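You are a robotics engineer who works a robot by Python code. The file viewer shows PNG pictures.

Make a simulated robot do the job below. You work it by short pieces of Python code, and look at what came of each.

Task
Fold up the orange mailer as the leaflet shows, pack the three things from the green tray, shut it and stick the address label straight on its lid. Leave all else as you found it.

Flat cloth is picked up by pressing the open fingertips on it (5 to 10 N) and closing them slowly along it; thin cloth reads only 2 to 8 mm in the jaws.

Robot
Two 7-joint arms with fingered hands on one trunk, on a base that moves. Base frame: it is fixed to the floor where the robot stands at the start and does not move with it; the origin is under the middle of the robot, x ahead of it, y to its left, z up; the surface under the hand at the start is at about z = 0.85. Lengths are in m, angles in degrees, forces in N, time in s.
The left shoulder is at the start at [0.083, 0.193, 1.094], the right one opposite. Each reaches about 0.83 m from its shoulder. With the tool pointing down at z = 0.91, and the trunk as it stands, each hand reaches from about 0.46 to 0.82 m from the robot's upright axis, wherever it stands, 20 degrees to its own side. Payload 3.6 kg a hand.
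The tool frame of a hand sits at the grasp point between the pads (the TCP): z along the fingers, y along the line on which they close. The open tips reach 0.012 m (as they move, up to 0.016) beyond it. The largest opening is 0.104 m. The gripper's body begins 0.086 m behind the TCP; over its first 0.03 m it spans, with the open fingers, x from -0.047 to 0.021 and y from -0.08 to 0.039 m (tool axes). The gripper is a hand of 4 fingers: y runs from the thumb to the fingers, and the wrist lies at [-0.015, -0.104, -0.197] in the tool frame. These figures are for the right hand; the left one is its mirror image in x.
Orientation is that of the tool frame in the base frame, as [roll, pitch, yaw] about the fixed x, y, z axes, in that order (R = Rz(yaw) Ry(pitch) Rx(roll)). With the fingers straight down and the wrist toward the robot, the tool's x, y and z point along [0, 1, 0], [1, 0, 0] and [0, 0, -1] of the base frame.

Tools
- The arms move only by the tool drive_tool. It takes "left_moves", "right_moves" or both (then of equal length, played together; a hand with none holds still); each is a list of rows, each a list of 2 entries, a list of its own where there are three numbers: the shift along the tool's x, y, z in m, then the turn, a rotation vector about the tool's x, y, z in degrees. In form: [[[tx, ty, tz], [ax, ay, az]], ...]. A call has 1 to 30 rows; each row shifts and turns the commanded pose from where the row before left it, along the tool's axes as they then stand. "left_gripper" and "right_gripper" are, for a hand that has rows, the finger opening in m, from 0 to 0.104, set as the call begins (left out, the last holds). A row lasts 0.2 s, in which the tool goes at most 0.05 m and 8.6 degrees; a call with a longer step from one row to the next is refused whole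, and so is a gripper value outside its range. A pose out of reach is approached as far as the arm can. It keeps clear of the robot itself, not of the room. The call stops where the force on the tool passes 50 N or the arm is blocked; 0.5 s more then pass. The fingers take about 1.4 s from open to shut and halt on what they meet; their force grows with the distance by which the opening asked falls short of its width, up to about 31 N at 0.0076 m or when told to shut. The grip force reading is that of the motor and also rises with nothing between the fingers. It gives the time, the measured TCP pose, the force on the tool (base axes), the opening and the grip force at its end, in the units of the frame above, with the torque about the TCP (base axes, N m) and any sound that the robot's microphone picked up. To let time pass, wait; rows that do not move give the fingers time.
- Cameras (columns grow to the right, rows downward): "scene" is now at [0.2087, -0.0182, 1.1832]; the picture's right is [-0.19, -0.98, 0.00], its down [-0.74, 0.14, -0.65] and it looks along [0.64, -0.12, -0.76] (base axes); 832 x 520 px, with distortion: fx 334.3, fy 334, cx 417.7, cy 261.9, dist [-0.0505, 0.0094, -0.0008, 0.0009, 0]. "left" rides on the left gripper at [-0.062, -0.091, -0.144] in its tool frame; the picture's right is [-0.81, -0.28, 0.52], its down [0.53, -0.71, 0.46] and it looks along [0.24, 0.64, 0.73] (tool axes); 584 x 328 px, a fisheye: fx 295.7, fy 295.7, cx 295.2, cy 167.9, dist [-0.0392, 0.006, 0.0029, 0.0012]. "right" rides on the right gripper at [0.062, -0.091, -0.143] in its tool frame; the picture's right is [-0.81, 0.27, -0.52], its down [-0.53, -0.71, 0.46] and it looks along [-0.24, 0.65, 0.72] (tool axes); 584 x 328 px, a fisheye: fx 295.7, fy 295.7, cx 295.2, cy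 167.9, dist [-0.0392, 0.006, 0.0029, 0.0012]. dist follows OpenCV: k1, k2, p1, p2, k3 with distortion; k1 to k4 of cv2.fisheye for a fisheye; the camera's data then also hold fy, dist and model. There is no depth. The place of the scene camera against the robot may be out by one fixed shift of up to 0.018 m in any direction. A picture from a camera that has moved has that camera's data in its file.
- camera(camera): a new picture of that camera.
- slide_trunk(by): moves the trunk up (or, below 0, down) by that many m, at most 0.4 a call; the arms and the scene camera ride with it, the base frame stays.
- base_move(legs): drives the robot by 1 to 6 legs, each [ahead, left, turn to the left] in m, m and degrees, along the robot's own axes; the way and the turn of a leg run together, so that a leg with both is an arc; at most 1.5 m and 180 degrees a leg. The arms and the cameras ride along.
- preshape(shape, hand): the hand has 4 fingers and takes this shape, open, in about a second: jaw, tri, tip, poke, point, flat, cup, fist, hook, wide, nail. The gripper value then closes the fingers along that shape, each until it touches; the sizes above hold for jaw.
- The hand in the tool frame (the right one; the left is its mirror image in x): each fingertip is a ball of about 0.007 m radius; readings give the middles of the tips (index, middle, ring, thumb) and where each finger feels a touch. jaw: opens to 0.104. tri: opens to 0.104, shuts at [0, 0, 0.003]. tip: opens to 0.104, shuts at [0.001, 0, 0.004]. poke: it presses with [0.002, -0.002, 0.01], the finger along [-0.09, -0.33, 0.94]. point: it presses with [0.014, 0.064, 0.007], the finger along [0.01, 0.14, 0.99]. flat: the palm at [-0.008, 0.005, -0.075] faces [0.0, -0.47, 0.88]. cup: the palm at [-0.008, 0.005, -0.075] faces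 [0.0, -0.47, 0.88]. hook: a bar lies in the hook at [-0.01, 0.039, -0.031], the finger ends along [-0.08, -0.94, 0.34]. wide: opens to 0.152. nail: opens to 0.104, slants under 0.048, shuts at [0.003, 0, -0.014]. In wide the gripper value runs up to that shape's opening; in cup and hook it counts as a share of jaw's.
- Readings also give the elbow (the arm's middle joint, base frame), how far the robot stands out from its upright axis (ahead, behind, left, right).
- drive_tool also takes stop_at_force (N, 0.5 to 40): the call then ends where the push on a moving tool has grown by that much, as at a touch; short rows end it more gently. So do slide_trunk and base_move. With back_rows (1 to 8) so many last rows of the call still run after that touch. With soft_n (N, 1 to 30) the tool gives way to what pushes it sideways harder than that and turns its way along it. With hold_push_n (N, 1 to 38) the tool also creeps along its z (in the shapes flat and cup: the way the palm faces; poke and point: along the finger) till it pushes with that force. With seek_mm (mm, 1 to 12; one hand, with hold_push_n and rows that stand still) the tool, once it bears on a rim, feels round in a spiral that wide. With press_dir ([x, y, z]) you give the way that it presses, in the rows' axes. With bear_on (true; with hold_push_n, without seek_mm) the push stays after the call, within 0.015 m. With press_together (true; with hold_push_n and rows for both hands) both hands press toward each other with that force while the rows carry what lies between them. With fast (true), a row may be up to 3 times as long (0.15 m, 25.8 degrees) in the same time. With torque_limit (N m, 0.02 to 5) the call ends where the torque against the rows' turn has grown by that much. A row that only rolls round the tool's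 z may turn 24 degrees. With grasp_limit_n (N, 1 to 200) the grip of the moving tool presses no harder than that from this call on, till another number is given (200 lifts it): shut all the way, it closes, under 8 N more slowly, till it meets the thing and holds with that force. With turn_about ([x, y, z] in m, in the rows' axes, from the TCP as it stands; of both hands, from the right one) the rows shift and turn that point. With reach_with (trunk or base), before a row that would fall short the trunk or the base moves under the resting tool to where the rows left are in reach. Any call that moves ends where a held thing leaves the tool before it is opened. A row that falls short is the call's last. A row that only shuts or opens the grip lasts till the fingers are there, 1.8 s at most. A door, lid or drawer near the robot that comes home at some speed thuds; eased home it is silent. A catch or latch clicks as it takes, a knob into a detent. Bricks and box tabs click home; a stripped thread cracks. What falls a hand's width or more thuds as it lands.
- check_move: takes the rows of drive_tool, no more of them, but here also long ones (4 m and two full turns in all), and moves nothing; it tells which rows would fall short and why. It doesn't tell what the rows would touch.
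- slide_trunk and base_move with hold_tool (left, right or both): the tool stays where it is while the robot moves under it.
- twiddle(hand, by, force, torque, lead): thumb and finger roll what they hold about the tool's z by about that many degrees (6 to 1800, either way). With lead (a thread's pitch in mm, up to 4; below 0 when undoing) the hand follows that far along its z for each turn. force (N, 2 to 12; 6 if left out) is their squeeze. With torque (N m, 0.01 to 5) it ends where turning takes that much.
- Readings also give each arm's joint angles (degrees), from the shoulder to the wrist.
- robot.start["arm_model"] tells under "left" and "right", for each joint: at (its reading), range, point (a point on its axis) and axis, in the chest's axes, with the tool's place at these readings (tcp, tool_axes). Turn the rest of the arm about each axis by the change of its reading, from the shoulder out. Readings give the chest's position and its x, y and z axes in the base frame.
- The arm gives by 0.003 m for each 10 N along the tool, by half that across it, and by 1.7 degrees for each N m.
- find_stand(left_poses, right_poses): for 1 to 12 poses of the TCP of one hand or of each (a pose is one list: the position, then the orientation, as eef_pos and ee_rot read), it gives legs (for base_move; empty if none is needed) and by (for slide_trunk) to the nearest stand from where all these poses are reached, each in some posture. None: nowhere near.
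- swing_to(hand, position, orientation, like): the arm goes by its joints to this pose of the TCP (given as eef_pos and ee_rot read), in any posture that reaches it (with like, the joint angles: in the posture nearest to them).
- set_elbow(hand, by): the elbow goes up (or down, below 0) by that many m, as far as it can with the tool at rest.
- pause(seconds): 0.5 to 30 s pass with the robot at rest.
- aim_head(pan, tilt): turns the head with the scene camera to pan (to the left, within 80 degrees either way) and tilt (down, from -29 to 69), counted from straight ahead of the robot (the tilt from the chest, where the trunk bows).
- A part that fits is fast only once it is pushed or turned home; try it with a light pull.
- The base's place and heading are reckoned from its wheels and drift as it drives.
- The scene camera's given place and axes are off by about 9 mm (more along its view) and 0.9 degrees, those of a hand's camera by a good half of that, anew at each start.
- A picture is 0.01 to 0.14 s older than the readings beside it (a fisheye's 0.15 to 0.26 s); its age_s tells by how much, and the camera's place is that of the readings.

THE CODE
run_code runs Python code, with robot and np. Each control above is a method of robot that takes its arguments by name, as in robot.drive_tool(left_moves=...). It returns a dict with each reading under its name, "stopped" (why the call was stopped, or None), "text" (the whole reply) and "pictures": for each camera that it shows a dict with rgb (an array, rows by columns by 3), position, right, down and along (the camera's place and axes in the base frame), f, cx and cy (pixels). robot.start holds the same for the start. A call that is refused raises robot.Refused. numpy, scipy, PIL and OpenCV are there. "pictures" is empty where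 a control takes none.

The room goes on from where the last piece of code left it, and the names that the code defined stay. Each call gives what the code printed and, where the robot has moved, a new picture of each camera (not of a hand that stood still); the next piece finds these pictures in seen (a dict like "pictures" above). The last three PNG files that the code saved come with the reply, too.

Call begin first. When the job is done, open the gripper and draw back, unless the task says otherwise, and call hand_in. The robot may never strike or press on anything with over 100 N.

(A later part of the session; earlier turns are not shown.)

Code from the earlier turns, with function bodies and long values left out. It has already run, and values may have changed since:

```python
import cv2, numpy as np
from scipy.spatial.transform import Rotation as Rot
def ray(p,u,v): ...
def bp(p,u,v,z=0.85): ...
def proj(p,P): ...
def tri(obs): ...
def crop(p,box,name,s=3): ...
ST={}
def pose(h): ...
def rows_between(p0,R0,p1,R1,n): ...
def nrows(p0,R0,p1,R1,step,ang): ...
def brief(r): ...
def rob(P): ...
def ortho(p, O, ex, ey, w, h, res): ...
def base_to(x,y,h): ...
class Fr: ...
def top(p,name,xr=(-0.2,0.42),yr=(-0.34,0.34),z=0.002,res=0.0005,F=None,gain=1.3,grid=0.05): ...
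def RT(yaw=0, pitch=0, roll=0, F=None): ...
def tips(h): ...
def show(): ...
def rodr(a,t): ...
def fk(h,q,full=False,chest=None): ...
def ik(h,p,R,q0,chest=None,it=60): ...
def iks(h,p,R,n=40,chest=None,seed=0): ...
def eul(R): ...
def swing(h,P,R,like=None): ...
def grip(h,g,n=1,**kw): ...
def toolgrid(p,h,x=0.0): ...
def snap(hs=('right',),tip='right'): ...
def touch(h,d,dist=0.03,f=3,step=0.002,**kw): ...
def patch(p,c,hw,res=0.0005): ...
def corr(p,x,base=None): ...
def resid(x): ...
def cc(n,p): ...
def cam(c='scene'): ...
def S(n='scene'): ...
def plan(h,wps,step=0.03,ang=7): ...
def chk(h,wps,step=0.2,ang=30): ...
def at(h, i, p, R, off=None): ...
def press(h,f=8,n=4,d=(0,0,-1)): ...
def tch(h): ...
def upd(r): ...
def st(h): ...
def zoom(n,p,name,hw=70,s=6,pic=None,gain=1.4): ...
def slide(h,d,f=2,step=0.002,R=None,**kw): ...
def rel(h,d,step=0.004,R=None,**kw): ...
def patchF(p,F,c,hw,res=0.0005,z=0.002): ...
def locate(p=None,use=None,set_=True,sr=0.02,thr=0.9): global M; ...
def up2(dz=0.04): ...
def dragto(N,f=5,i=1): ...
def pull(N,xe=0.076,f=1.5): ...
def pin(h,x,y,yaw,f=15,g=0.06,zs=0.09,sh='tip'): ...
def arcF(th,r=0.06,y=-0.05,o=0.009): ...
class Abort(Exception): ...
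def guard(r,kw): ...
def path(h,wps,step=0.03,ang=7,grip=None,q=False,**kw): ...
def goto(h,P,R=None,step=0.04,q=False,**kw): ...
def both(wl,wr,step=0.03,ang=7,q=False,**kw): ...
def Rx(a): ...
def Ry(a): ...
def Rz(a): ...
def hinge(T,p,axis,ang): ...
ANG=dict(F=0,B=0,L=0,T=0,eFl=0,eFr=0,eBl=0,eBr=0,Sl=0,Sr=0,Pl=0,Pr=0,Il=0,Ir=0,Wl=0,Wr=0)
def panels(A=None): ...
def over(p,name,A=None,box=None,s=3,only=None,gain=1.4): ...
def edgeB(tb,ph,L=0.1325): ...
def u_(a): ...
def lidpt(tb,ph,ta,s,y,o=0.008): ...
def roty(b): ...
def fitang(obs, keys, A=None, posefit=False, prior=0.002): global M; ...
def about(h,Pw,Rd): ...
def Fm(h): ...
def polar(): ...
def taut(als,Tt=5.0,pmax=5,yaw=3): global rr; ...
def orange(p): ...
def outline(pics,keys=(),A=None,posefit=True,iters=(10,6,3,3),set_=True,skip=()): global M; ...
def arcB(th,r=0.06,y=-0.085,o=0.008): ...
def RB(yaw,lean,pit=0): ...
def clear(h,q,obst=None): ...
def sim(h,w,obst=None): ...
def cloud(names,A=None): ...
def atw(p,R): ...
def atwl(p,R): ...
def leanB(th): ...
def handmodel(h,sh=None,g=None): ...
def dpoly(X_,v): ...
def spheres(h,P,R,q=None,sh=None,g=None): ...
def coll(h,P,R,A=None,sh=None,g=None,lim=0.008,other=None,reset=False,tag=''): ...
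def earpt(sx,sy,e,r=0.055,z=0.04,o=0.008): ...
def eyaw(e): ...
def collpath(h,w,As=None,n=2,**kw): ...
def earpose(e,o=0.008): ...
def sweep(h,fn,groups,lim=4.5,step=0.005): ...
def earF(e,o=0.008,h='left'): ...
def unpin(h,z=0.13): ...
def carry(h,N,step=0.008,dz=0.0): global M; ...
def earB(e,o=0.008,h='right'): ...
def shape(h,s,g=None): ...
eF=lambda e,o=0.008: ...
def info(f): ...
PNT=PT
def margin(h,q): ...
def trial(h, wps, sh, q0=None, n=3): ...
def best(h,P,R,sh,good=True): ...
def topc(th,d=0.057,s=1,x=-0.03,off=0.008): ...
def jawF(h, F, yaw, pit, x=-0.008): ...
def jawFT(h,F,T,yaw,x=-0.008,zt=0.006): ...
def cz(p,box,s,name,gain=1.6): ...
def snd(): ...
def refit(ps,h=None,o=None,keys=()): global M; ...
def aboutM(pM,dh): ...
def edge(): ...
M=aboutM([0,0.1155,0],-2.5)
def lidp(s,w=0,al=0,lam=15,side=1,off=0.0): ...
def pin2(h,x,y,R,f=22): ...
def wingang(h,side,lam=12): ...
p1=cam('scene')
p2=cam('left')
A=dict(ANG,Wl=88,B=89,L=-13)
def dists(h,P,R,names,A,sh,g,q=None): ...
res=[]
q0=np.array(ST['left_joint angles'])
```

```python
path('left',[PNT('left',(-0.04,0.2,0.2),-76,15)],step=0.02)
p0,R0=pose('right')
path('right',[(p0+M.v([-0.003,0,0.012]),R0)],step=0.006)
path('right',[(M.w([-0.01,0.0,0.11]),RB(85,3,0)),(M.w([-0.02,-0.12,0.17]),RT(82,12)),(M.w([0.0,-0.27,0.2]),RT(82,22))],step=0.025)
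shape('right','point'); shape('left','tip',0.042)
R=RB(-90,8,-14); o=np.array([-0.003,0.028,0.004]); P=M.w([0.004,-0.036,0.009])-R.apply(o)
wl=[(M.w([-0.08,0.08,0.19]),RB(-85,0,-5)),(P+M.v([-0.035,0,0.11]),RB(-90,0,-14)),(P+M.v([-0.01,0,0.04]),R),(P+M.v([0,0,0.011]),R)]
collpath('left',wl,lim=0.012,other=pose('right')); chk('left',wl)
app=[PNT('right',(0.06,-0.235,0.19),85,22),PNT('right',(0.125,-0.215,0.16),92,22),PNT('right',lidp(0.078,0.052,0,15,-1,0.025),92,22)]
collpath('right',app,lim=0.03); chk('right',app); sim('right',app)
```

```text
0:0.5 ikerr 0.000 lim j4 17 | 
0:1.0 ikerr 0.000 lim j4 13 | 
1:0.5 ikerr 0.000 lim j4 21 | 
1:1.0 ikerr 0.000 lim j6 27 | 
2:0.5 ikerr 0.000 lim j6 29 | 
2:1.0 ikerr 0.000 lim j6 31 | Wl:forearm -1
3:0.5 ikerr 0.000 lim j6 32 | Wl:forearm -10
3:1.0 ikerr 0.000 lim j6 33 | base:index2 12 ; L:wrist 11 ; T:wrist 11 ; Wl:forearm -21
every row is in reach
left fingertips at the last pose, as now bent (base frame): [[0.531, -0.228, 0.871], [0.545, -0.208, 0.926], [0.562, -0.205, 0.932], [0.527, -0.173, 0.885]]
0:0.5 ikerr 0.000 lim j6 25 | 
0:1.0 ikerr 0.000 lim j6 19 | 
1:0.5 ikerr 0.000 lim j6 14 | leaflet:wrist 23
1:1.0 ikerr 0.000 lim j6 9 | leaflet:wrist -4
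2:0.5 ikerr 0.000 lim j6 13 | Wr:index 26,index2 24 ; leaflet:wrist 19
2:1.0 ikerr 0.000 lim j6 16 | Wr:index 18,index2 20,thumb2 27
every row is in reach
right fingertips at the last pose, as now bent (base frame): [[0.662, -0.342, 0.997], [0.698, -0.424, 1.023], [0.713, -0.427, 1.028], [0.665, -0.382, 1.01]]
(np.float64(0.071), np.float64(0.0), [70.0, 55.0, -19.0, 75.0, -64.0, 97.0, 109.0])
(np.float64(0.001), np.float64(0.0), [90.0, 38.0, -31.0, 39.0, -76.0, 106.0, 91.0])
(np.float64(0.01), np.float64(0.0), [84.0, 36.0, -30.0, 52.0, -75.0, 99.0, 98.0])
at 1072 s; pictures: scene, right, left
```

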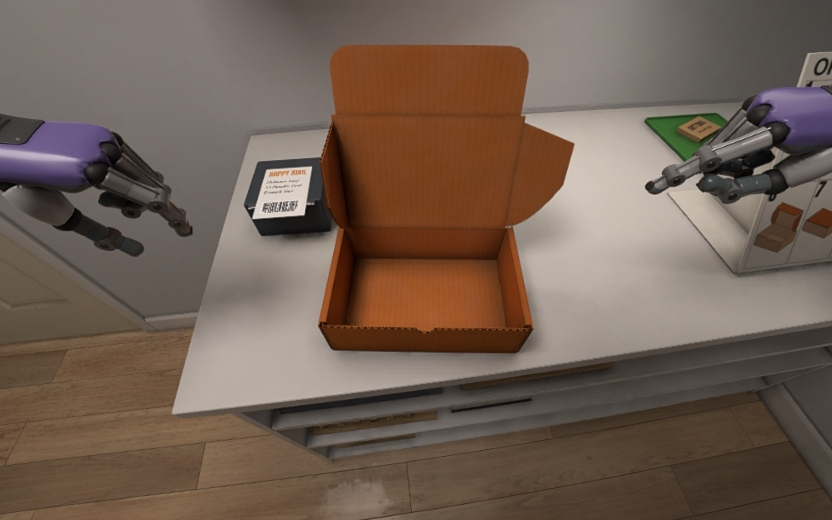

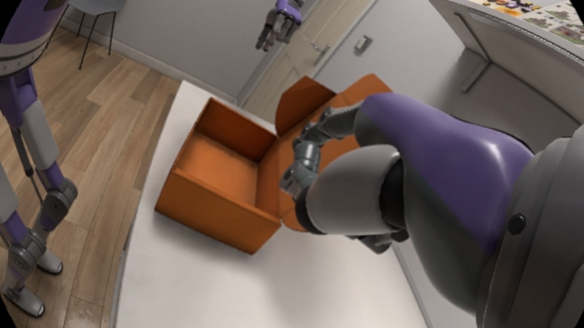

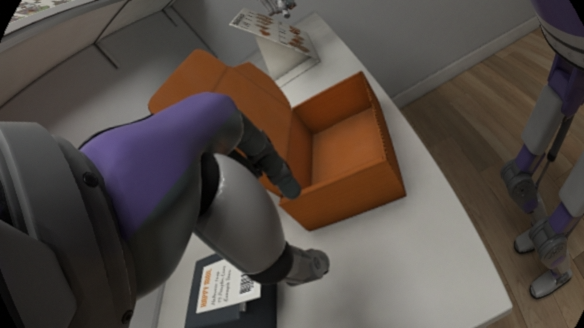

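```python
res=[]
q0=np.array(ST['left_joint angles'])
for yaw in (-105,-90,-75):
  for pit in (0,-10,-20,-28):
    for lean in (0,6,12):
      for y_ in (-0.035,-0.02,0.0):
        for x_ in (-0.01,0.0,0.012,0.025):
            R=RB(yaw,lean,pit); o=np.array([-0.003,0.028,0.004])
            P=M.w([x_,y_-0.028,0.009])-R.apply(o)
            D=dists('left',P,R,('L','T','Wl','B'),ANG,'tip',0.042)
            if not(0.003<D['L'][0]<0.022) or D['Wl'][0]<0.006 or D['B'][0]<0.004 or D['T'][0]<0.008: continue
            D2=dists('left',P,R,('Wr',),dict(ANG,Wr=128),'tip',0.042)
            if D2['Wr'][0]<0.004: continue
            q,e=ik('left',P,R,q0)
            if e>0.002: continue
            D=dists('left',P,R,('L','T','Wl'),ANG,'tip',0.042,q)
            D3=dists('left',P,R,('L','Wl','T'),dict(ANG,L=-4),'tip',0.042,q)
            if D['Wl'][0]<0.0: continue
            res.append((yaw,pit,lean,x_,y_,'L',round(D['L'][0],3),'Wl',round(D['Wl'][0],3),round(D3['Wl'][0],3),'Wr',round(D2['Wr'][0],3),D3['L'][1],round(D3['L'][0],3),round(float(D3['L'][2][2]),3),round(float(margin('left',q)[0]))))
for r_ in res: print(r_)
app=[PNT('right',(0.06,-0.2,0.18),85,10),PNT('right',(0.125,-0.195,0.155),90,8,5),PNT('right',lidp(0.078,0.052,0,15,-1,0.025),90,8,5)]
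collpath('right',app,lim=0.05); sim('right',app)
```

```text
(-75, -10, 0, 0.012, -0.035, 'L', 0.019, 'Wl', 0.01, -0.008, 'Wr', 0.007, 'palm', 0.016, 0.103, 41)
(-75, -10, 0, 0.025, -0.035, 'L', 0.007, 'Wl', 0.0, -0.017, 'Wr', 0.004, 'palm', 0.003, 0.103, 41)
(-75, -10, 0, 0.012, -0.02, 'L', 0.019, 'Wl', 0.007, -0.011, 'Wr', 0.02, 'palm', 0.016, 0.103, 40)
(-75, -10, 0, 0.012, 0.0, 'L', 0.019, 'Wl', 0.008, -0.011, 'Wr', 0.038, 'palm', 0.016, 0.103, 38)
(-75, -10, 6, 0.0, -0.035, 'L', 0.02, 'Wl', 0.002, -0.015, 'Wr', 0.009, 'palm', 0.018, 0.098, 39)
(-75, -20, 0, 0.012, -0.02, 'L', 0.014, 'Wl', 0.003, -0.014, 'Wr', 0.006, 'palm', 0.011, 0.099, 31)
(-75, -20, 0, 0.012, 0.0, 'L', 0.014, 'Wl', 0.005, -0.012, 'Wr', 0.025, 'palm', 0.011, 0.099, 31)
(-75, -28, 0, 0.0, 0.0, 'L', 0.022, 'Wl', 0.007, -0.008, 'Wr', 0.018, 'palm', 0.02, 0.095, 24)
(-75, -28, 0, 0.012, 0.0, 'L', 0.01, 'Wl', 0.0, -0.013, 'Wr', 0.015, 'palm', 0.008, 0.095, 24)
(-75, -28, 6, -0.01, -0.02, 'L', 0.022, 'Wl', 0.005, -0.01, 'Wr', 0.005, 'wrist', 0.013, 0.246, 23)
0:0.5 ikerr 0.000 lim j6 26 | 
0:1.0 ikerr 0.000 lim j6 21 | Wr:index 47,index2 41
1:0.5 ikerr 0.000 lim j6 15 | Wr:index 22,index2 16
1:1.0 ikerr 0.000 lim j6 11 | Wr:index 28,index2 27,thumb2 50
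2:0.5 ikerr 0.000 lim j6 12 | Wr:index 20,index2 20,thumb2 35
2:1.0 ikerr 0.000 lim j6 14 | Wr:index 17,index2 20,thumb 42,thumb2 23,middle 46,palm 46
(np.float64(0.111), np.float64(0.0), [74.0, 55.0, -25.0, 85.0, -73.0, 95.0, 120.0])
(np.float64(0.066), np.float64(0.0), [92.0, 38.0, -36.0, 51.0, -83.0, 105.0, 105.0])
(np.float64(0.071), np.float64(0.0), [90.0, 37.0, -36.0, 57.0, -83.0, 101.0, 109.0])
at 1072 s; pictures: none, as the robot has not moved
```

```python
R=RB(-78,2,-10); o=np.array([-0.003,0.028,0.004]); P=M.w([0.014,-0.052,0.009])-R.apply(o)
wl=[(M.w([-0.08,0.06,0.19]),RB(-75,0,-5)),(P+M.v([-0.04,0,0.11]),R),(P+M.v([-0.015,0,0.04]),R),(P+M.v([0,0,0.011]),R)]
collpath('left',wl,lim=0.015,other=pose('right'))
path('left',wl,step=0.02); touch('left',(0,0,-1),0.014,3,0.001); press('left',20); press('left',20); st('left')
path('right',app,step=0.015,ang=4); st('right')
```

```text
0:0.5 ikerr 0.000 lim j4 14 | 
0:1.0 ikerr 0.000 lim j4 10 | 
1:0.5 ikerr 0.000 lim j4 19 | 
1:1.0 ikerr 0.000 lim j4 30 | 
2:0.5 ikerr 0.000 lim j4 34 | 
2:1.0 ikerr 0.000 lim j6 37 | 
3:0.5 ikerr 0.000 lim j6 39 | Wl:forearm 8
3:1.0 ikerr 0.000 lim j6 41 | base:index2 12 ; Wl:forearm -2 ; table:index2 14
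left tips [[0.0179, -0.0535, 0.0105], [0.0067, -0.0003, 0.0199]] touch [[0.0151, -0.0541, 0.0033], None, None, None] F [-0.1  1.  20.7] w 0.0388 g 0.0 |  []
right tips [[0.1256, -0.1635, 0.1458], [0.1248, -0.1988, 0.1682]] touch [None, None, None, None] F [ 0.8 -0.4 -0.3] w 0.0 g 0.1 |  []
at 1087 s; pictures: scene, right, left
```

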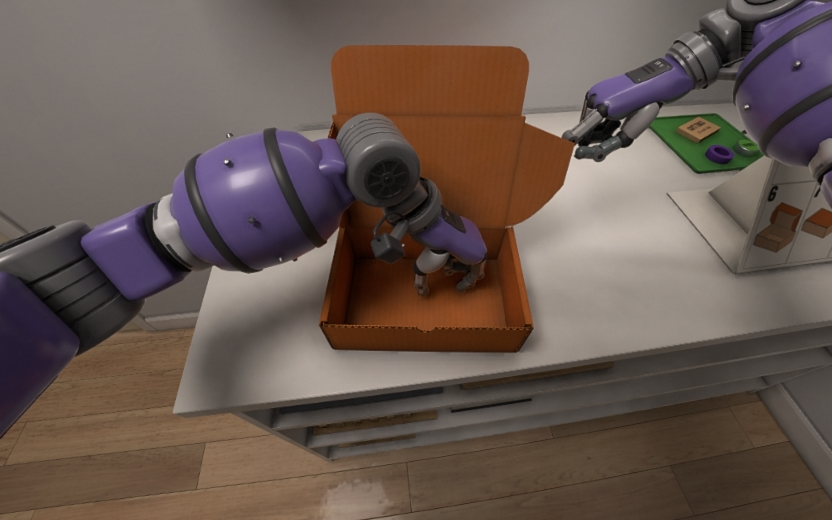

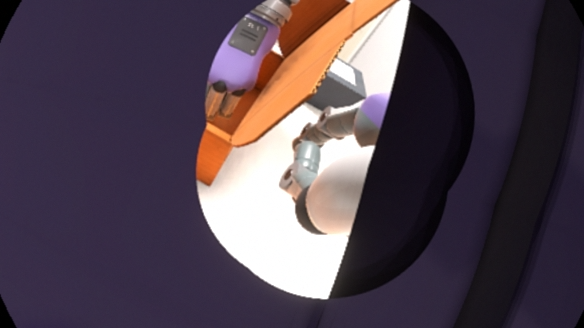

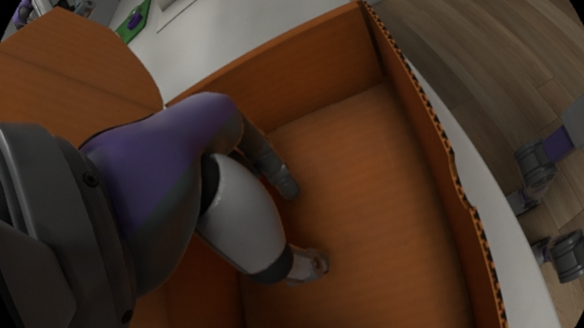

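```python
for al,lam,yaw,pit in [(0,14,90,9),(12,9,90,11),(25,5,88,13),(40,4,85,16),(55,4,82,18)]:
    path('right',[PNT('right',lidp(0.078,0.050,al,lam,-1,0.008),yaw,pit,4)],step=0.004,ang=3); st('right')
    if np.linalg.norm(Fm('right'))>6: break
st('left')
p1=cam('scene'); p2=cam('left')
A=dict(ANG,Wr=50,L=-4); outline([p1],keys=('Wr','L'),A=A,posefit=False); over(p1,'o.png')
```

```text
right tips [[0.1096, -0.1592, 0.1503], [0.108, -0.1949, 0.1721]] touch [None, None, None, None] F [-0.1  1.  -0.3] w 0.0 g 0.2 |  []
right tips [[0.0935, -0.1618, 0.1544], [0.0921, -0.1972, 0.1757]] touch [[0.0895, -0.1754, 0.1941], None, None, None] F [ 0.9 -0.6 -0.4] w 0.0962 g 0.1 |  []
right tips [[0.0743, -0.159, 0.1544], [0.0709, -0.1952, 0.1743]] touch [[0.0705, -0.1527, 0.1595], None, None, None] F [ 1.7 -1.  -0.4] w 0.0962 g 0.1 |  []
right tips [[0.0604, -0.1529, 0.1562], [0.0558, -0.1913, 0.1749]] touch [[0.0557, -0.146, 0.1543], None, None, None] F [ 2.1 -1.4 -0.6] w 0.0002 g 0.0 |  []
right tips [[0.0499, -0.1455, 0.1584], [0.0435, -0.1829, 0.1751]] touch [[0.0458, -0.1386, 0.1551], None, None, None] F [ 2.  -1.4  0.4] w 0.0002 g 0.1 |  []
left tips [[0.0189, -0.0531, 0.0111], [0.0071, 0.0015, 0.0206]] touch [[0.0158, -0.0551, 0.0017], None, None, None] F [-1.7  4.4 21.9] w 0.0387 g 0.0 |  []
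{'Wr': 58.0, 'L': -14.2} pose [] n [232] med 0.84
box (295, 22, 587, 377) scale 3
at 1094 s; pictures: scene, right, left, o.png
```

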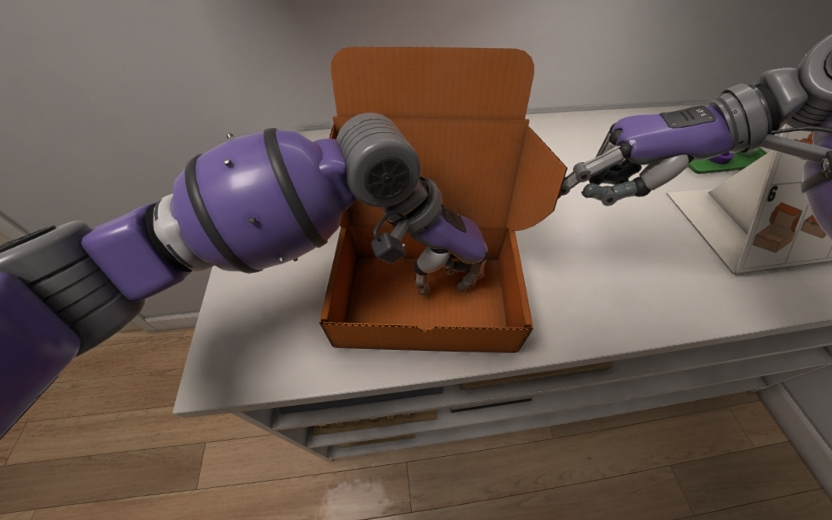

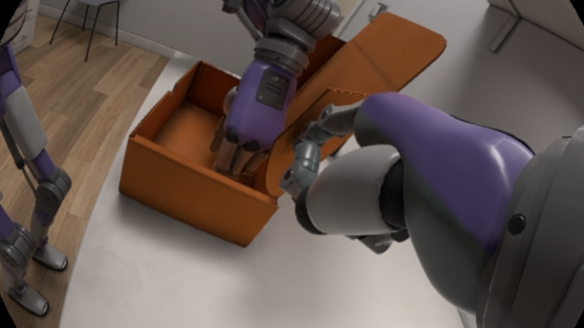

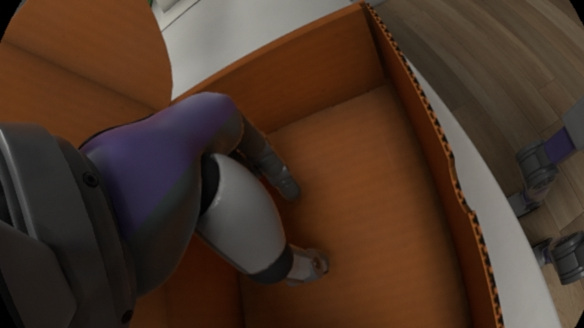

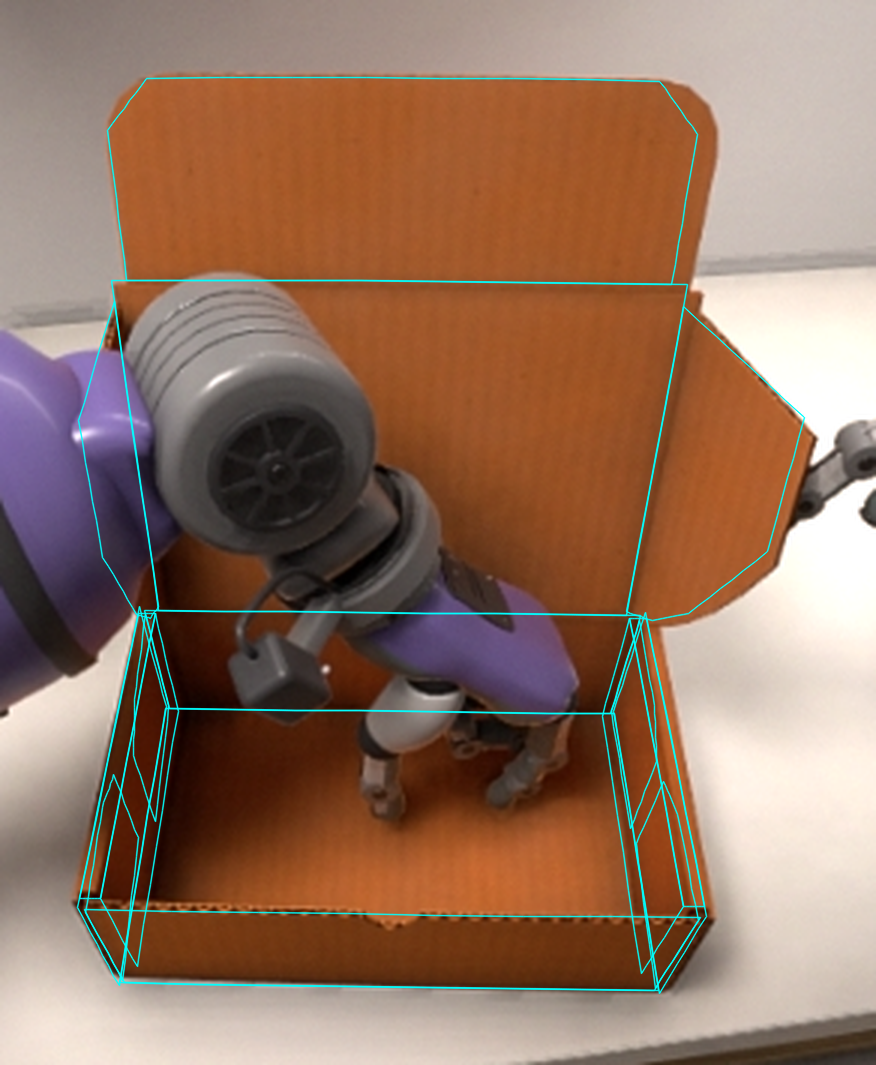

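```python
ANG.update(L=-12,Wr=58); refit([p1],keys=('L','Wr'))
for al,lam,yaw,pit in [(70,9,80,20),(85,11,76,22),(100,12,70,22),(113,13,64,22)]:
    path('right',[PNT('right',lidp(0.078,0.050,al,lam,-1,0.008),yaw,pit)],step=0.004,ang=3); st('right'); print(wingang('right',-1))
    if np.linalg.norm(Fm('right'))>6: break
path('right',[PNT('right',lidp(0.078,0.052,124,13,-1,0.008),56,22)]*2,step=0.003,ang=3); st('right'); print(wingang('right',-1))
p1=cam('scene'); cz(p1,(420,90,600,260),5,'a.png',1.4)
path('right',[PNT('right',lidp(0.078,0.050,al,13,-1,0.008),yaw,22) for al,yaw in [(110,64),(95,70),(78,76)]]+[PNT('right',(0.04,-0.17,0.17),76,20)],step=0.005,ang=3); st('right')
p1=cam('scene'); p2=cam('right')
ANG.update(Wr=88,L=-14); refit([p1],keys=('L','Wr')); over(p1,'o2.png',box=(420,90,600,260),s=5)
```

```text
{} pose [ 1.2 -2.1 -1.2] n [276] med 0.83
{'L': -10.7, 'Wr': 57.7} pose [0.1 0.3 0.2] n [285] med 0.95
{'L': -10.7, 'Wr': 57.7} pose [-0.  0. -0.] n [285] med 0.95
[ 0.5211 -0.1942  0.85  ] 4.84
right tips [[0.0511, -0.1371, 0.1605], [0.0423, -0.1746, 0.1757]] touch [[0.0475, -0.1309, 0.1566], None, None, None] F [ 0.6 -2.5 -1.2] w 0.0957 g 0.1 |  []
66.2
right tips [[0.0471, -0.1225, 0.1628], [0.035, -0.1602, 0.1767]] touch [[0.0443, -0.1148, 0.1614], None, None, None] F [ 0.6 -1.9  0.5] w 0.0001 g 0.1 |  []
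84.7
right tips [[0.0507, -0.1096, 0.1646], [0.0336, -0.1462, 0.1779]] touch [[0.0484, -0.1026, 0.1617], None, None, None] F [-0.3 -1.6  1.1] w 0.0962 g 0.0 |  []
98.8
right tips [[0.0498, -0.0977, 0.1638], [0.0307, -0.132, 0.1772]] touch [[0.0577, -0.092, 0.1618], None, None, None] F [-1.  -1.9  0.5] w 0.0 g 0.1 |  []
115.0
right tips [[0.0519, -0.0911, 0.1644], [0.0269, -0.1213, 0.1779]] touch [[0.0588, -0.087, 0.1622], None, None, None] F [-0.4 -2.8  0.7] w 0.0959 g 0.0 |  []
121.5
right tips [[0.0426, -0.168, 0.171], [0.0294, -0.2041, 0.1864]] touch [None, None, None, None] F [ 0.4 -0.5 -0.2] w 0.0959 g 0.0 |  []
{} pose [-0.1 -1.2  0.2] n [279] med 0.78
{'L': -14.0, 'Wr': 86.3} pose [ 0.1  0.9 -0.1] n [286] med 0.91
{'L': -14.0, 'Wr': 86.3} pose [-0. -0. -0.] n [286] med 0.91
[ 0.5212 -0.1945  0.85  ] 4.94
box (420, 90, 600, 260) scale 5
at 1106 s; pictures: scene, right, a.png, o2.png
```

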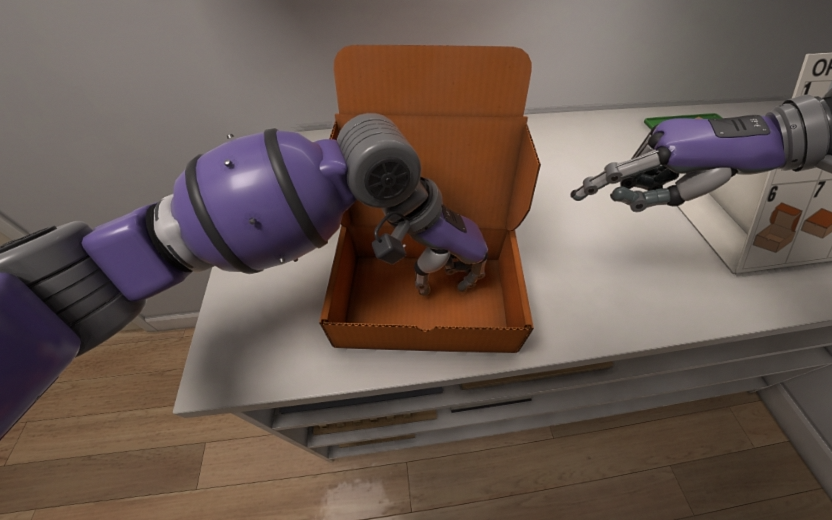

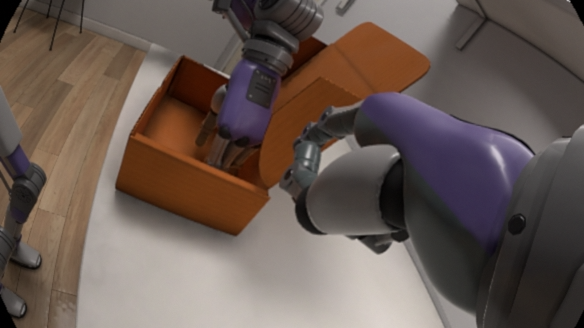

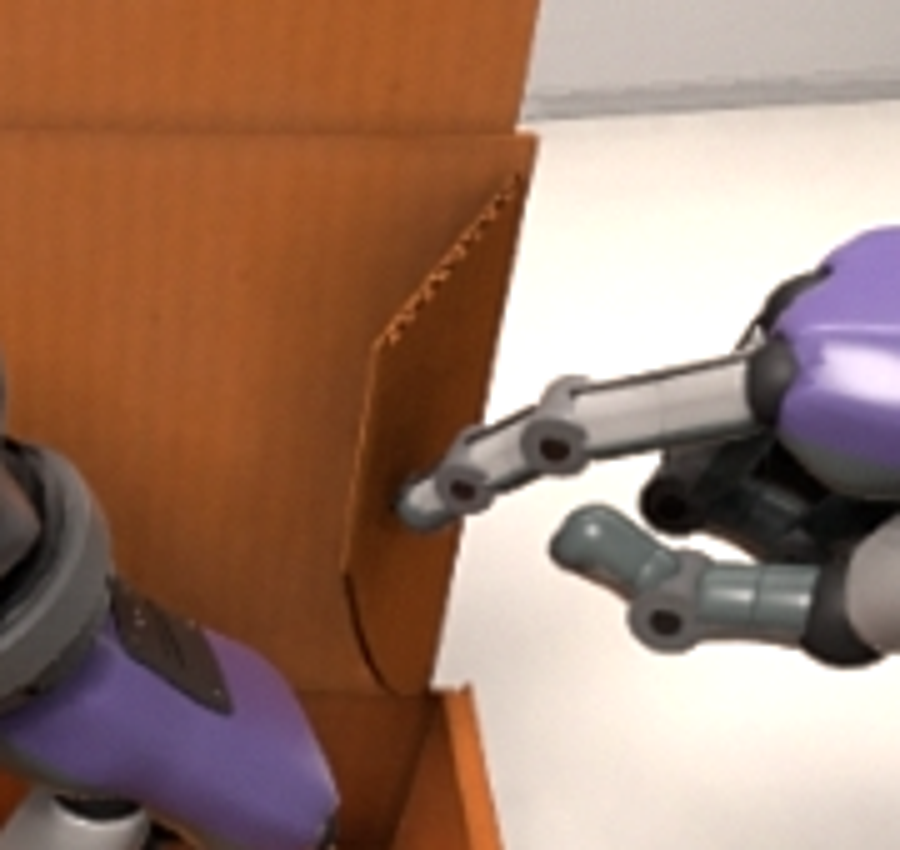

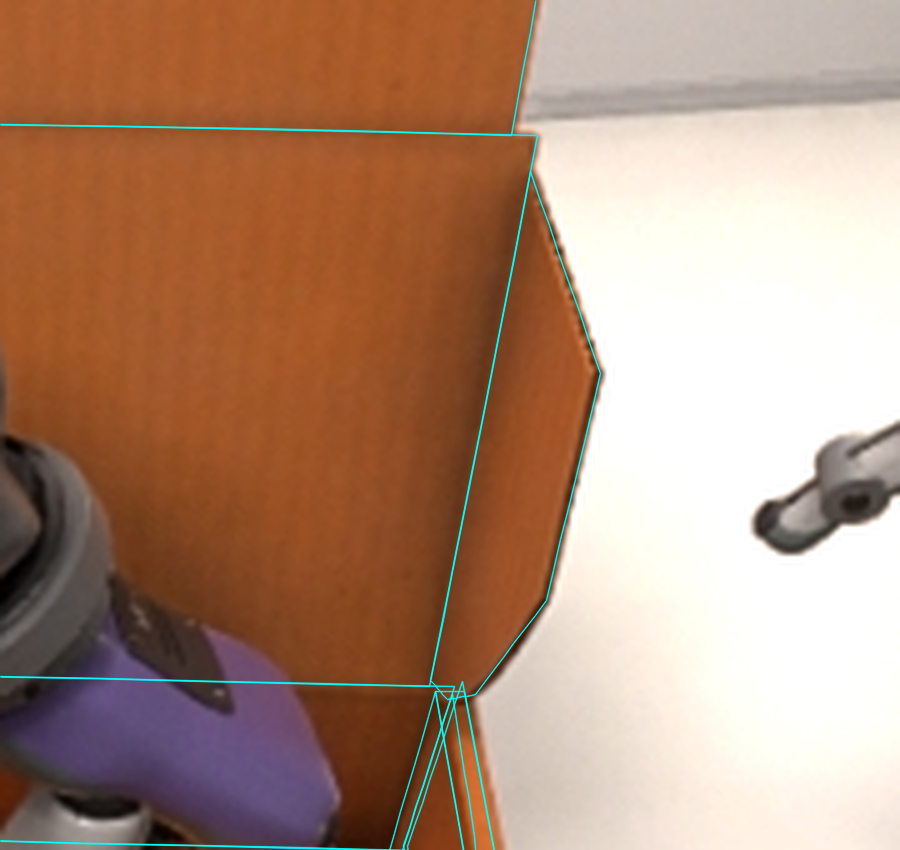

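```python
HX=0.0772
def tuckQ(be,lam,w=0.051,y=-0.03):
    l_=np.radians(lam); f_=np.radians(lam-be)
    return np.array([HX+0.149*np.sin(l_)+w*np.sin(f_),y,0.0765+0.149*np.cos(l_)+w*np.cos(f_)])
TK=[(0,14.5,-6),(10,10,8),(25,12,20),(40,15,30),(55,19,38),(70,22,46),(85,25,53),(97,27,59),(108,28,65)]
wt=[(M.w(tuckQ(b_,l_)),RT(0,p_)) for b_,l_,p_ in TK]
pre=[PNT('right',(-0.02,-0.2,0.25),70,15),(M.w([0.0,-0.12,0.3]),RT(30,10)),(M.w(tuckQ(0,14.5,0.1)),RT(0,-6))]
sim('right',pre+wt); chk('right',pre+wt)
print(best('right',*wt[0],(0,0,0))); print(best('right',*wt[-1],(0,0,0)))
for w,(b_,l_,p_) in zip(wt,TK): print(b_,np.round(M.l(w[0]),3),'misalign',p_-(b_-l_))
```

```text
(np.float64(0.163), np.float64(0.0), [28.0, 79.0, 16.0, 115.0, -57.0, 72.0, 137.0])
(np.float64(0.266), np.float64(0.034), [25.0, 147.0, 7.0, 135.0, -27.0, 7.0, 172.0])
(np.float64(0.268), np.float64(0.212), [2.0, 147.0, 12.0, 107.0, 3.0, 13.0, 172.0])
(np.float64(0.268), np.float64(0.213), [-1.0, 147.0, 12.0, 113.0, 7.0, 4.0, 172.0])
(np.float64(0.308), np.float64(0.005), [-47.0, 147.0, 90.0, 113.0, 63.0, -87.0, 83.0])
(np.float64(0.304), np.float64(0.0), [-48.0, 146.0, 87.0, 124.0, 48.0, -90.0, 93.0])
(np.float64(0.298), np.float64(0.0), [-49.0, 146.0, 83.0, 130.0, 34.0, -94.0, 99.0])
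(np.float64(0.28), np.float64(0.0), [-56.0, 147.0, 82.0, 133.0, 19.0, -99.0, 100.0])
(np.float64(0.261), np.float64(0.0), [-66.0, 147.0, 83.0, 135.0, 2.0, -103.0, 96.0])
(np.float64(0.26), np.float64(0.008), [-66.0, 147.0, 75.0, 134.0, -10.0, -105.0, 101.0])
(np.float64(0.258), np.float64(0.019), [-66.0, 147.0, 68.0, 133.0, -19.0, -106.0, 104.0])
(np.float64(0.257), np.float64(0.035), [-66.0, 147.0, 62.0, 130.0, -28.0, -108.0, 108.0])
right hand would fall short: row 3, 4, 5, 6, 7, 8, 9, 10, 11, 12, 13, 14 (row 3: joint 2, 7 at its end (1 is at the shoulder); short by 0.023 m and 6.0 degrees; another posture of the arm reaches the last pose; with reach_with the robot looks for a place from which the rows are in reach)
right fingertips at the last pose, as now bent (base frame): [[0.646, -0.201, 1.122], [0.567, -0.231, 1.084], [0.562, -0.246, 1.083], [0.608, -0.2, 1.105]]
[(31, [136, 28, -93, 95, 79, -84, 70]), (29, [141, 27, -100, 95, 83, -79, 70])]
[(15, [68, 31, -73, 129, 131, 85, -105]), (15, [46, 21, -50, 129, 125, 66, -120])]
0 [ 0.127 -0.03   0.27 ] misalign 8.5
10 [ 0.103 -0.03   0.274] misalign 8
25 [ 0.097 -0.03   0.272] misalign 7
40 [ 0.094 -0.03   0.267] misalign 5
55 [ 0.096 -0.03   0.259] misalign 2
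70 [ 0.095 -0.03   0.249] misalign -2
85 [ 0.096 -0.03   0.237] misalign -7
97 [ 0.097 -0.03   0.227] misalign -11
108 [ 0.097 -0.03   0.217] misalign -15
at 1106 s; pictures: scene
```

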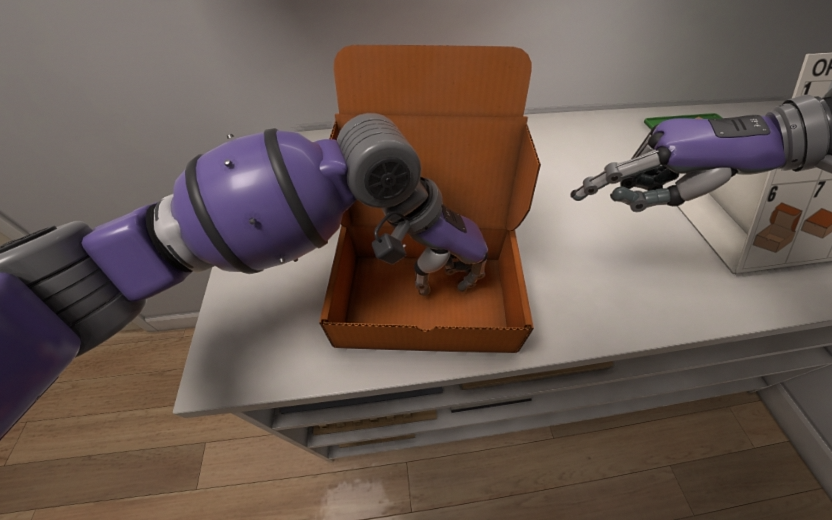

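```python
def follow(h,wps,sh,q0,n=2):
    s=M.v(np.array(sh,float)); q,e=ik(h,wps[0][0]-s,wps[0][1],np.array(q0,float),it=150)
    if e>0.002: return None
    qs=[q]; mm=margin(h,q); p0,R0=wps[0][0]-s,wps[0][1]
    for P,R in wps[1:]:
        P=P-s
        for t in np.linspace(0,1,n+1)[1:]:
            q,e=ik(h,p0+(P-p0)*t,Rot.from_rotvec((R*R0.inv()).as_rotvec()*t)*R0,q)
            if e>0.002: return None
            mm=min(mm,margin(h,q))
        p0,R0=P,R; qs.append(q)
    return round(float(mm[0])),mm[1],np.round(qs[0]).astype(int).tolist(),np.round(qs[-1]).astype(int).tolist(),round(float(min(abs(q_[5]) for q_ in qs)))
for dx in (0,-0.08,-0.15):
  for dy in (0,0.1,0.2):
    for dz in (0,0.09):
        out=[follow('right',wt,(dx,dy,dz),q0) for q0 in ([136,28,-93,95,79,-84,70],[100,60,-70,100,80,-70,20],[100,40,-70,100,-100,80,-120],[60,80,-30,100,120,-70,30])]
        out=[o for o in out if o]
        if out: print(dx,dy,dz,max(out))
```

```text
0 0 0 (9, 6, [117, 25, -68, 95, 63, -101, 64], [103, 31, -108, 129, -34, -106, 99], 101)
0 0 0.09 (14, 4, [101, 25, -64, 99, 50, -99, 63], [83, 32, -103, 117, -50, -97, 100], 97)
0 0.1 0 (1, 4, [136, 43, -93, 101, 80, -82, 60], [110, 51, -119, 136, -38, -96, 108], 80)
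0 0.1 0.09 (6, 4, [128, 45, -99, 106, 70, -74, 66], [98, 46, -122, 124, -48, -98, 116], 74)
0 0.2 0 (2, 4, [136, 57, -93, 101, 81, -80, 47], [103, 75, -110, 136, -46, -74, 114], 64)
0 0.2 0.09 (6, 4, [128, 59, -98, 106, 73, -70, 52], [90, 67, -113, 124, -58, -80, 123], 62)
-0.08 0 0 (25, 6, [121, 18, -73, 71, 64, -90, 51], [101, 32, -101, 114, -31, -90, 102], 87)
-0.08 0 0.09 (27, 6, [112, 20, -76, 76, 58, -84, 56], [90, 29, -103, 103, -42, -88, 109], 83)
-0.08 0.1 0 (18, 4, [133, 33, -93, 78, 80, -77, 48], [108, 49, -110, 121, -33, -83, 111], 70)
-0.08 0.1 0.09 (23, 4, [125, 36, -97, 83, 73, -69, 53], [97, 44, -112, 110, -44, -84, 119], 66)
-0.08 0.2 0 (19, 4, [133, 45, -93, 78, 82, -76, 36], [100, 67, -100, 120, -41, -66, 116], 57)
-0.08 0.2 0.09 (23, 4, [125, 47, -97, 83, 77, -66, 41], [88, 60, -101, 110, -53, -70, 126], 55)
-0.15 0 0 (27, 2, [129, 4, -92, 36, 82, -75, 35], [116, 25, -116, 98, -21, -84, 118], 66)
-0.15 0 0.09 (31, 2, [114, 8, -76, 46, 60, -75, 39], [89, 25, -97, 88, -42, -75, 112], 71)
-0.15 0.1 0 (35, 4, [130, 20, -93, 48, 83, -74, 31], [107, 44, -105, 105, -32, -72, 114], 61)
-0.15 0.1 0.09 (39, 4, [122, 23, -95, 55, 78, -66, 38], [96, 39, -106, 94, -43, -73, 123], 57)
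-0.15 0.2 0 (35, 6, [121, 29, -70, 48, 68, -80, 19], [75, 56, -63, 105, -42, -48, 105], 48)
-0.15 0.2 0.09 (40, 4, [122, 34, -95, 55, 82, -64, 26], [85, 53, -91, 94, -53, -59, 127], 47)
at 1106 s; pictures: none, as the robot has not moved
```

```python
path('right',[PNT('right',(-0.04,-0.2,0.2),76,15)],step=0.02)
p0,R0=pose('left')
path('left',[(p0+M.v([-0.006,0,0.012]),R0)],step=0.006)
path('left',[(p0+M.v([-0.04,0,0.11]),R0),(M.w([-0.07,0.05,0.18]),RT(-65,0))],step=0.025)
t=M.w([-0.55,-0.09,0]); base_to(t[0],t[1],M.h)
r=upd(robot.slide_trunk(by=0.08)); brief(r)
shape('right','tip',0.06); shape('left','jaw',0.05)
p=cam('scene'); refit([p],keys=('L','Wl','Wr')); over(p,'o.png'); show()
wt=[(M.w(tuckQ(b_,l_,y=0.02)),RT(0,p_)) for b_,l_,p_ in TK]
pre=[(M.w([-0.06,0.0,0.32]),RT(-35,0)),(M.w([0.04,0.02,0.34]),RT(-10,-3)),(M.w(tuckQ(0,14.5,0.1,y=0.02)),RT(0,-6))]
sim('left',pre+wt); chk('left',pre+wt)
```

```text
t1113
 l p[0.3352, -0.2559, 1.0292] r[-179.7, -0.2, 27.7] F[0.8, 0.3, 0.0] w0.0420 g0.0
 r p[0.3823, -0.5686, 1.0331] r[165.0, 0.0, 168.8] F[-0.7, -0.1, -0.7] w0.0959 g0.2
[-0.0208, -0.3262, 4.6]
t1114
 l p[0.336, -0.2575, 1.1086] r[-179.8, -0.2, 27.5] F[0.8, 0.0, 0.1] w0.0420 g0.1
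 r p[0.382, -0.5692, 1.1114] r[164.9, -0.1, 168.8] F[0.0, 0.3, 0.8] w0.0959 g0.0
{} pose [-1.3 -3.3  0.7] n [328] med 0.57
{'L': -14.9, 'Wl': 88.6, 'Wr': 89.0} pose [-0.2 -0.5 -0.2] n [336] med 0.39
{'L': -15.0, 'Wl': 88.6, 'Wr': 89.1} pose [-0. -0. -0.] n [336] med 0.39
[ 0.52   -0.1984  0.85  ] 5.46
box (266, 40, 463, 307) scale 4
left jaw M [-0.1888 -0.0403  0.2587] z [ 0.  0. -1.] y [ 0.37 -0.93 -0.  ] q [74.8, 43.2, -51.0, 129.3, 77.7, -80.5, 9.1] elb [-0.29  0.31  0.33]
right tip M [-0.1746 -0.3564  0.2637] z [ 0.07  0.25 -0.97] y [0.28 0.92 0.26] q [35.3, 80.8, -15.9, 108.7, -53.4, 67.2, 121.1] elb [-0.48 -0.58  0.39]
(np.float64(0.523), np.float64(0.0), [86.0, 38.0, -50.0, 110.0, 67.0, -88.0, 26.0])
(np.float64(0.504), np.float64(0.0), [95.0, 27.0, -55.0, 84.0, 56.0, -92.0, 35.0])
(np.float64(0.479), np.float64(0.0), [104.0, 8.0, -59.0, 37.0, 51.0, -80.0, 24.0])
(np.float64(0.465), np.float64(0.0), [97.0, 13.0, -60.0, 49.0, 49.0, -79.0, 30.0])
(np.float64(0.467), np.float64(0.0), [89.0, 26.0, -61.0, 80.0, 39.0, -77.0, 46.0])
(np.float64(0.477), np.float64(0.0), [84.0, 31.0, -62.0, 92.0, 26.0, -73.0, 56.0])
(np.float64(0.481), np.float64(0.0), [78.0, 34.0, -64.0, 99.0, 12.0, -68.0, 63.0])
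(np.float64(0.483), np.float64(0.0), [74.0, 35.0, -65.0, 101.0, -0.0, -64.0, 70.0])
(np.float64(0.483), np.float64(0.0), [69.0, 35.0, -65.0, 101.0, -15.0, -61.0, 77.0])
(np.float64(0.479), np.float64(0.0), [64.0, 34.0, -65.0, 99.0, -29.0, -57.0, 85.0])
(np.float64(0.475), np.float64(0.0), [61.0, 33.0, -66.0, 96.0, -42.0, -55.0, 93.0])
(np.float64(0.47), np.float64(0.0), [58.0, 32.0, -66.0, 91.0, -55.0, -55.0, 102.0])
every row is in reach
left fingertips at the last pose, as now bent (base frame): [[0.632, -0.173, 1.095], [0.63, -0.156, 1.095], [0.625, -0.139, 1.097], [0.603, -0.169, 1.037]]
at 1122 s; pictures: scene, right, left, o.png
```

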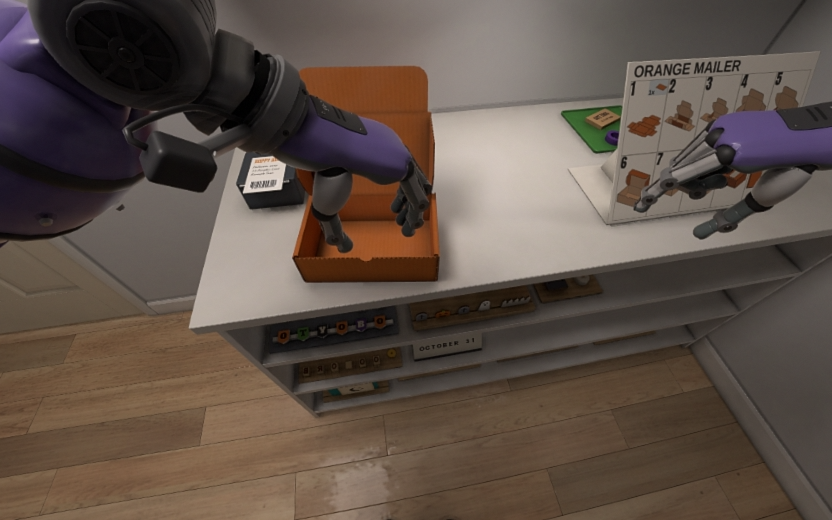

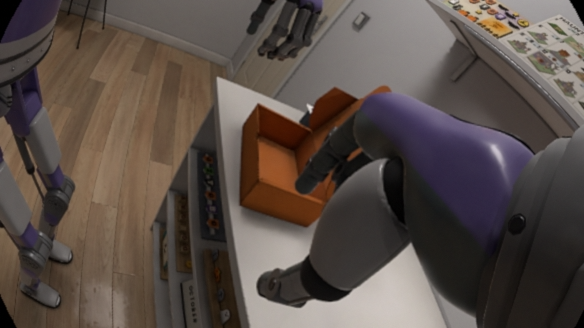

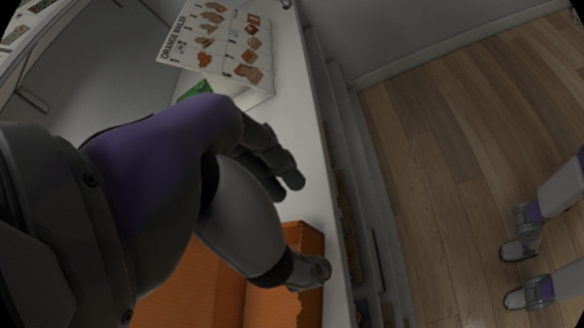

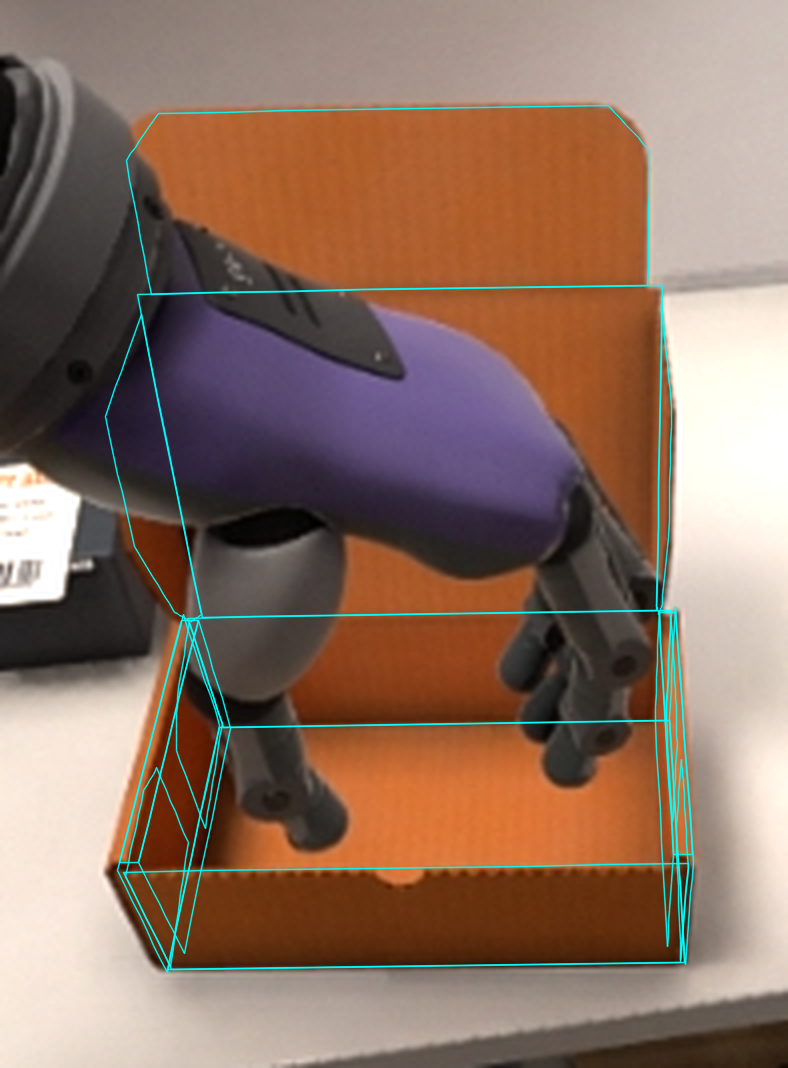

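```python
YT=0.045
wt=[(M.w(tuckQ(b_,l_,y=YT)),RT(0,p_)) for b_,l_,p_ in TK]
pinP=(M.w([-0.02,-0.04,0.012]),RT(75,0))
for i,(w,(b_,l_,p_)) in enumerate(zip(wt,TK)):
    coll('left',*w,dict(ANG,T=b_,L=-l_+0.5),g=0.002,lim=0.03,reset=(i==0),other=pinP,tag=str(b_))
coll('right',*pinP,lim=0.02,reset=True)
pre=[(M.w([-0.06,0.03,0.32]),RT(-35,0)),(M.w([0.04,YT,0.34]),RT(-10,-3)),(M.w(tuckQ(0,15,0.1,y=YT)),RT(0,-6))]
path('left',pre,step=0.03)
path('right',[(M.w([-0.06,-0.12,0.17]),RT(75,5))])
pin2('right',-0.02,-0.04,RT(75,0),20)
```

```text
0 ikerr 0.000 lim j6 35 | T:index 6,index2 1,thumb 10,thumb2 -1,middle 1,ring 0
10 ikerr 0.000 lim j6 38 | T:index 6,index2 1,thumb 9,thumb2 -1,middle 1,ring 0
25 ikerr 0.000 lim j6 44 | T:index 6,index2 1,thumb 9,thumb2 -0,middle 1,ring 0
40 ikerr 0.000 lim j4 44 | T:index 7,index2 1,thumb 9,thumb2 -0,middle 1,ring 1
55 ikerr 0.000 lim j4 42 | T:index 8,index2 1,thumb 8,thumb2 -0,middle 1,ring 1
70 ikerr 0.000 lim j4 42 | T:index 8,index2 0,thumb 7,thumb2 0,middle 0,ring 1
85 ikerr 0.000 lim j4 44 | T:index 9,index2 0,thumb 5,thumb2 0,middle -0,ring 0
97 ikerr 0.000 lim j4 47 | T:index 10,index2 -0,thumb 4,thumb2 0,middle -0,ring 0
108 ikerr 0.000 lim j4 52 | T:index 11,index2 -1,thumb 4,thumb2 0,middle -1,ring 0
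 ikerr 0.000 lim j7 36 | base:index 16,index2 0,thumb2 0 ; Ir:thumb 18,thumb2 18 ; Wr:cuff 17 ; table:index 18,index2 2,thumb2 2
right tips [[-0.0078, -0.0041, 0.0104], [-0.0282, -0.0753, 0.0109]] touch [[-0.0111, -0.0007, 0.0029], None, None, [-0.033, -0.0794, 0.0031]] F [-2.4 -4.3 19.6] w 0.0584 g 0.0 |  []
at 1135 s; pictures: scene, right, left
```

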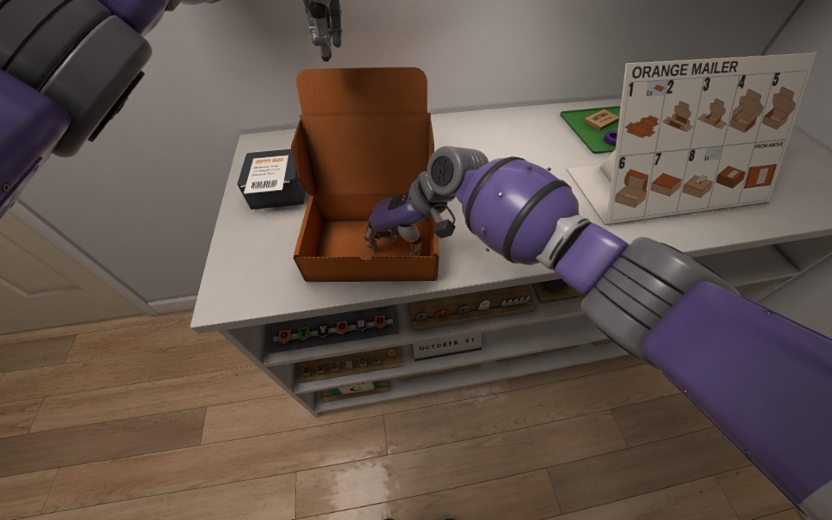

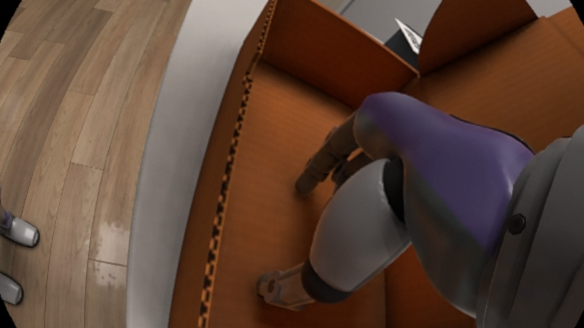

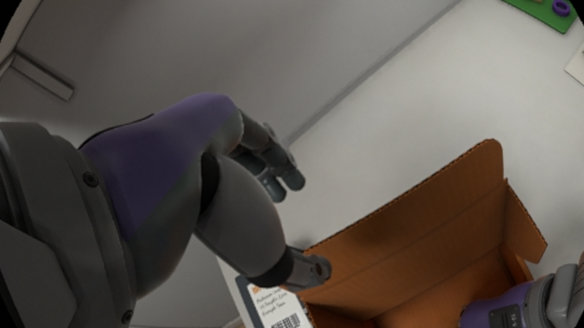

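```python
outline([S('scene'),S('left')],keys=('L','T'),posefit=False); over(S('left'),'o.png',s=3)
lam0=-(ANG['L']+ANG['B']-90); print(lam0)
path('left',[(M.w(tuckQ(0,lam0,0.051,y=YT)),RT(0,-6))],step=0.008); st('left')
grip('left',0.0,5,grasp_limit_n=200); st('left')
```

```text
{'L': -12.9, 'T': -4.9} pose [] n [292, 70] med 0.58
box (249, 114, 581, 328) scale 4
13.400000000000006
left tips [[0.155, 0.0396, 0.2632], [0.0911, 0.0455, 0.2718]] touch [None, None, None, None] F [0.  0.4 0. ] w 0.0506 g 0.0 |  []
left tips [[0.144, 0.0413, 0.2635], [0.1027, 0.0478, 0.2688]] touch [None, None, None, None] F [ 0.2 -0.   0.4] w 0.0277 g 0.1 | stopped in row 1 (right hand): the held thing left the tool; []
at 1138 s; pictures: scene, right, left, o.png
```

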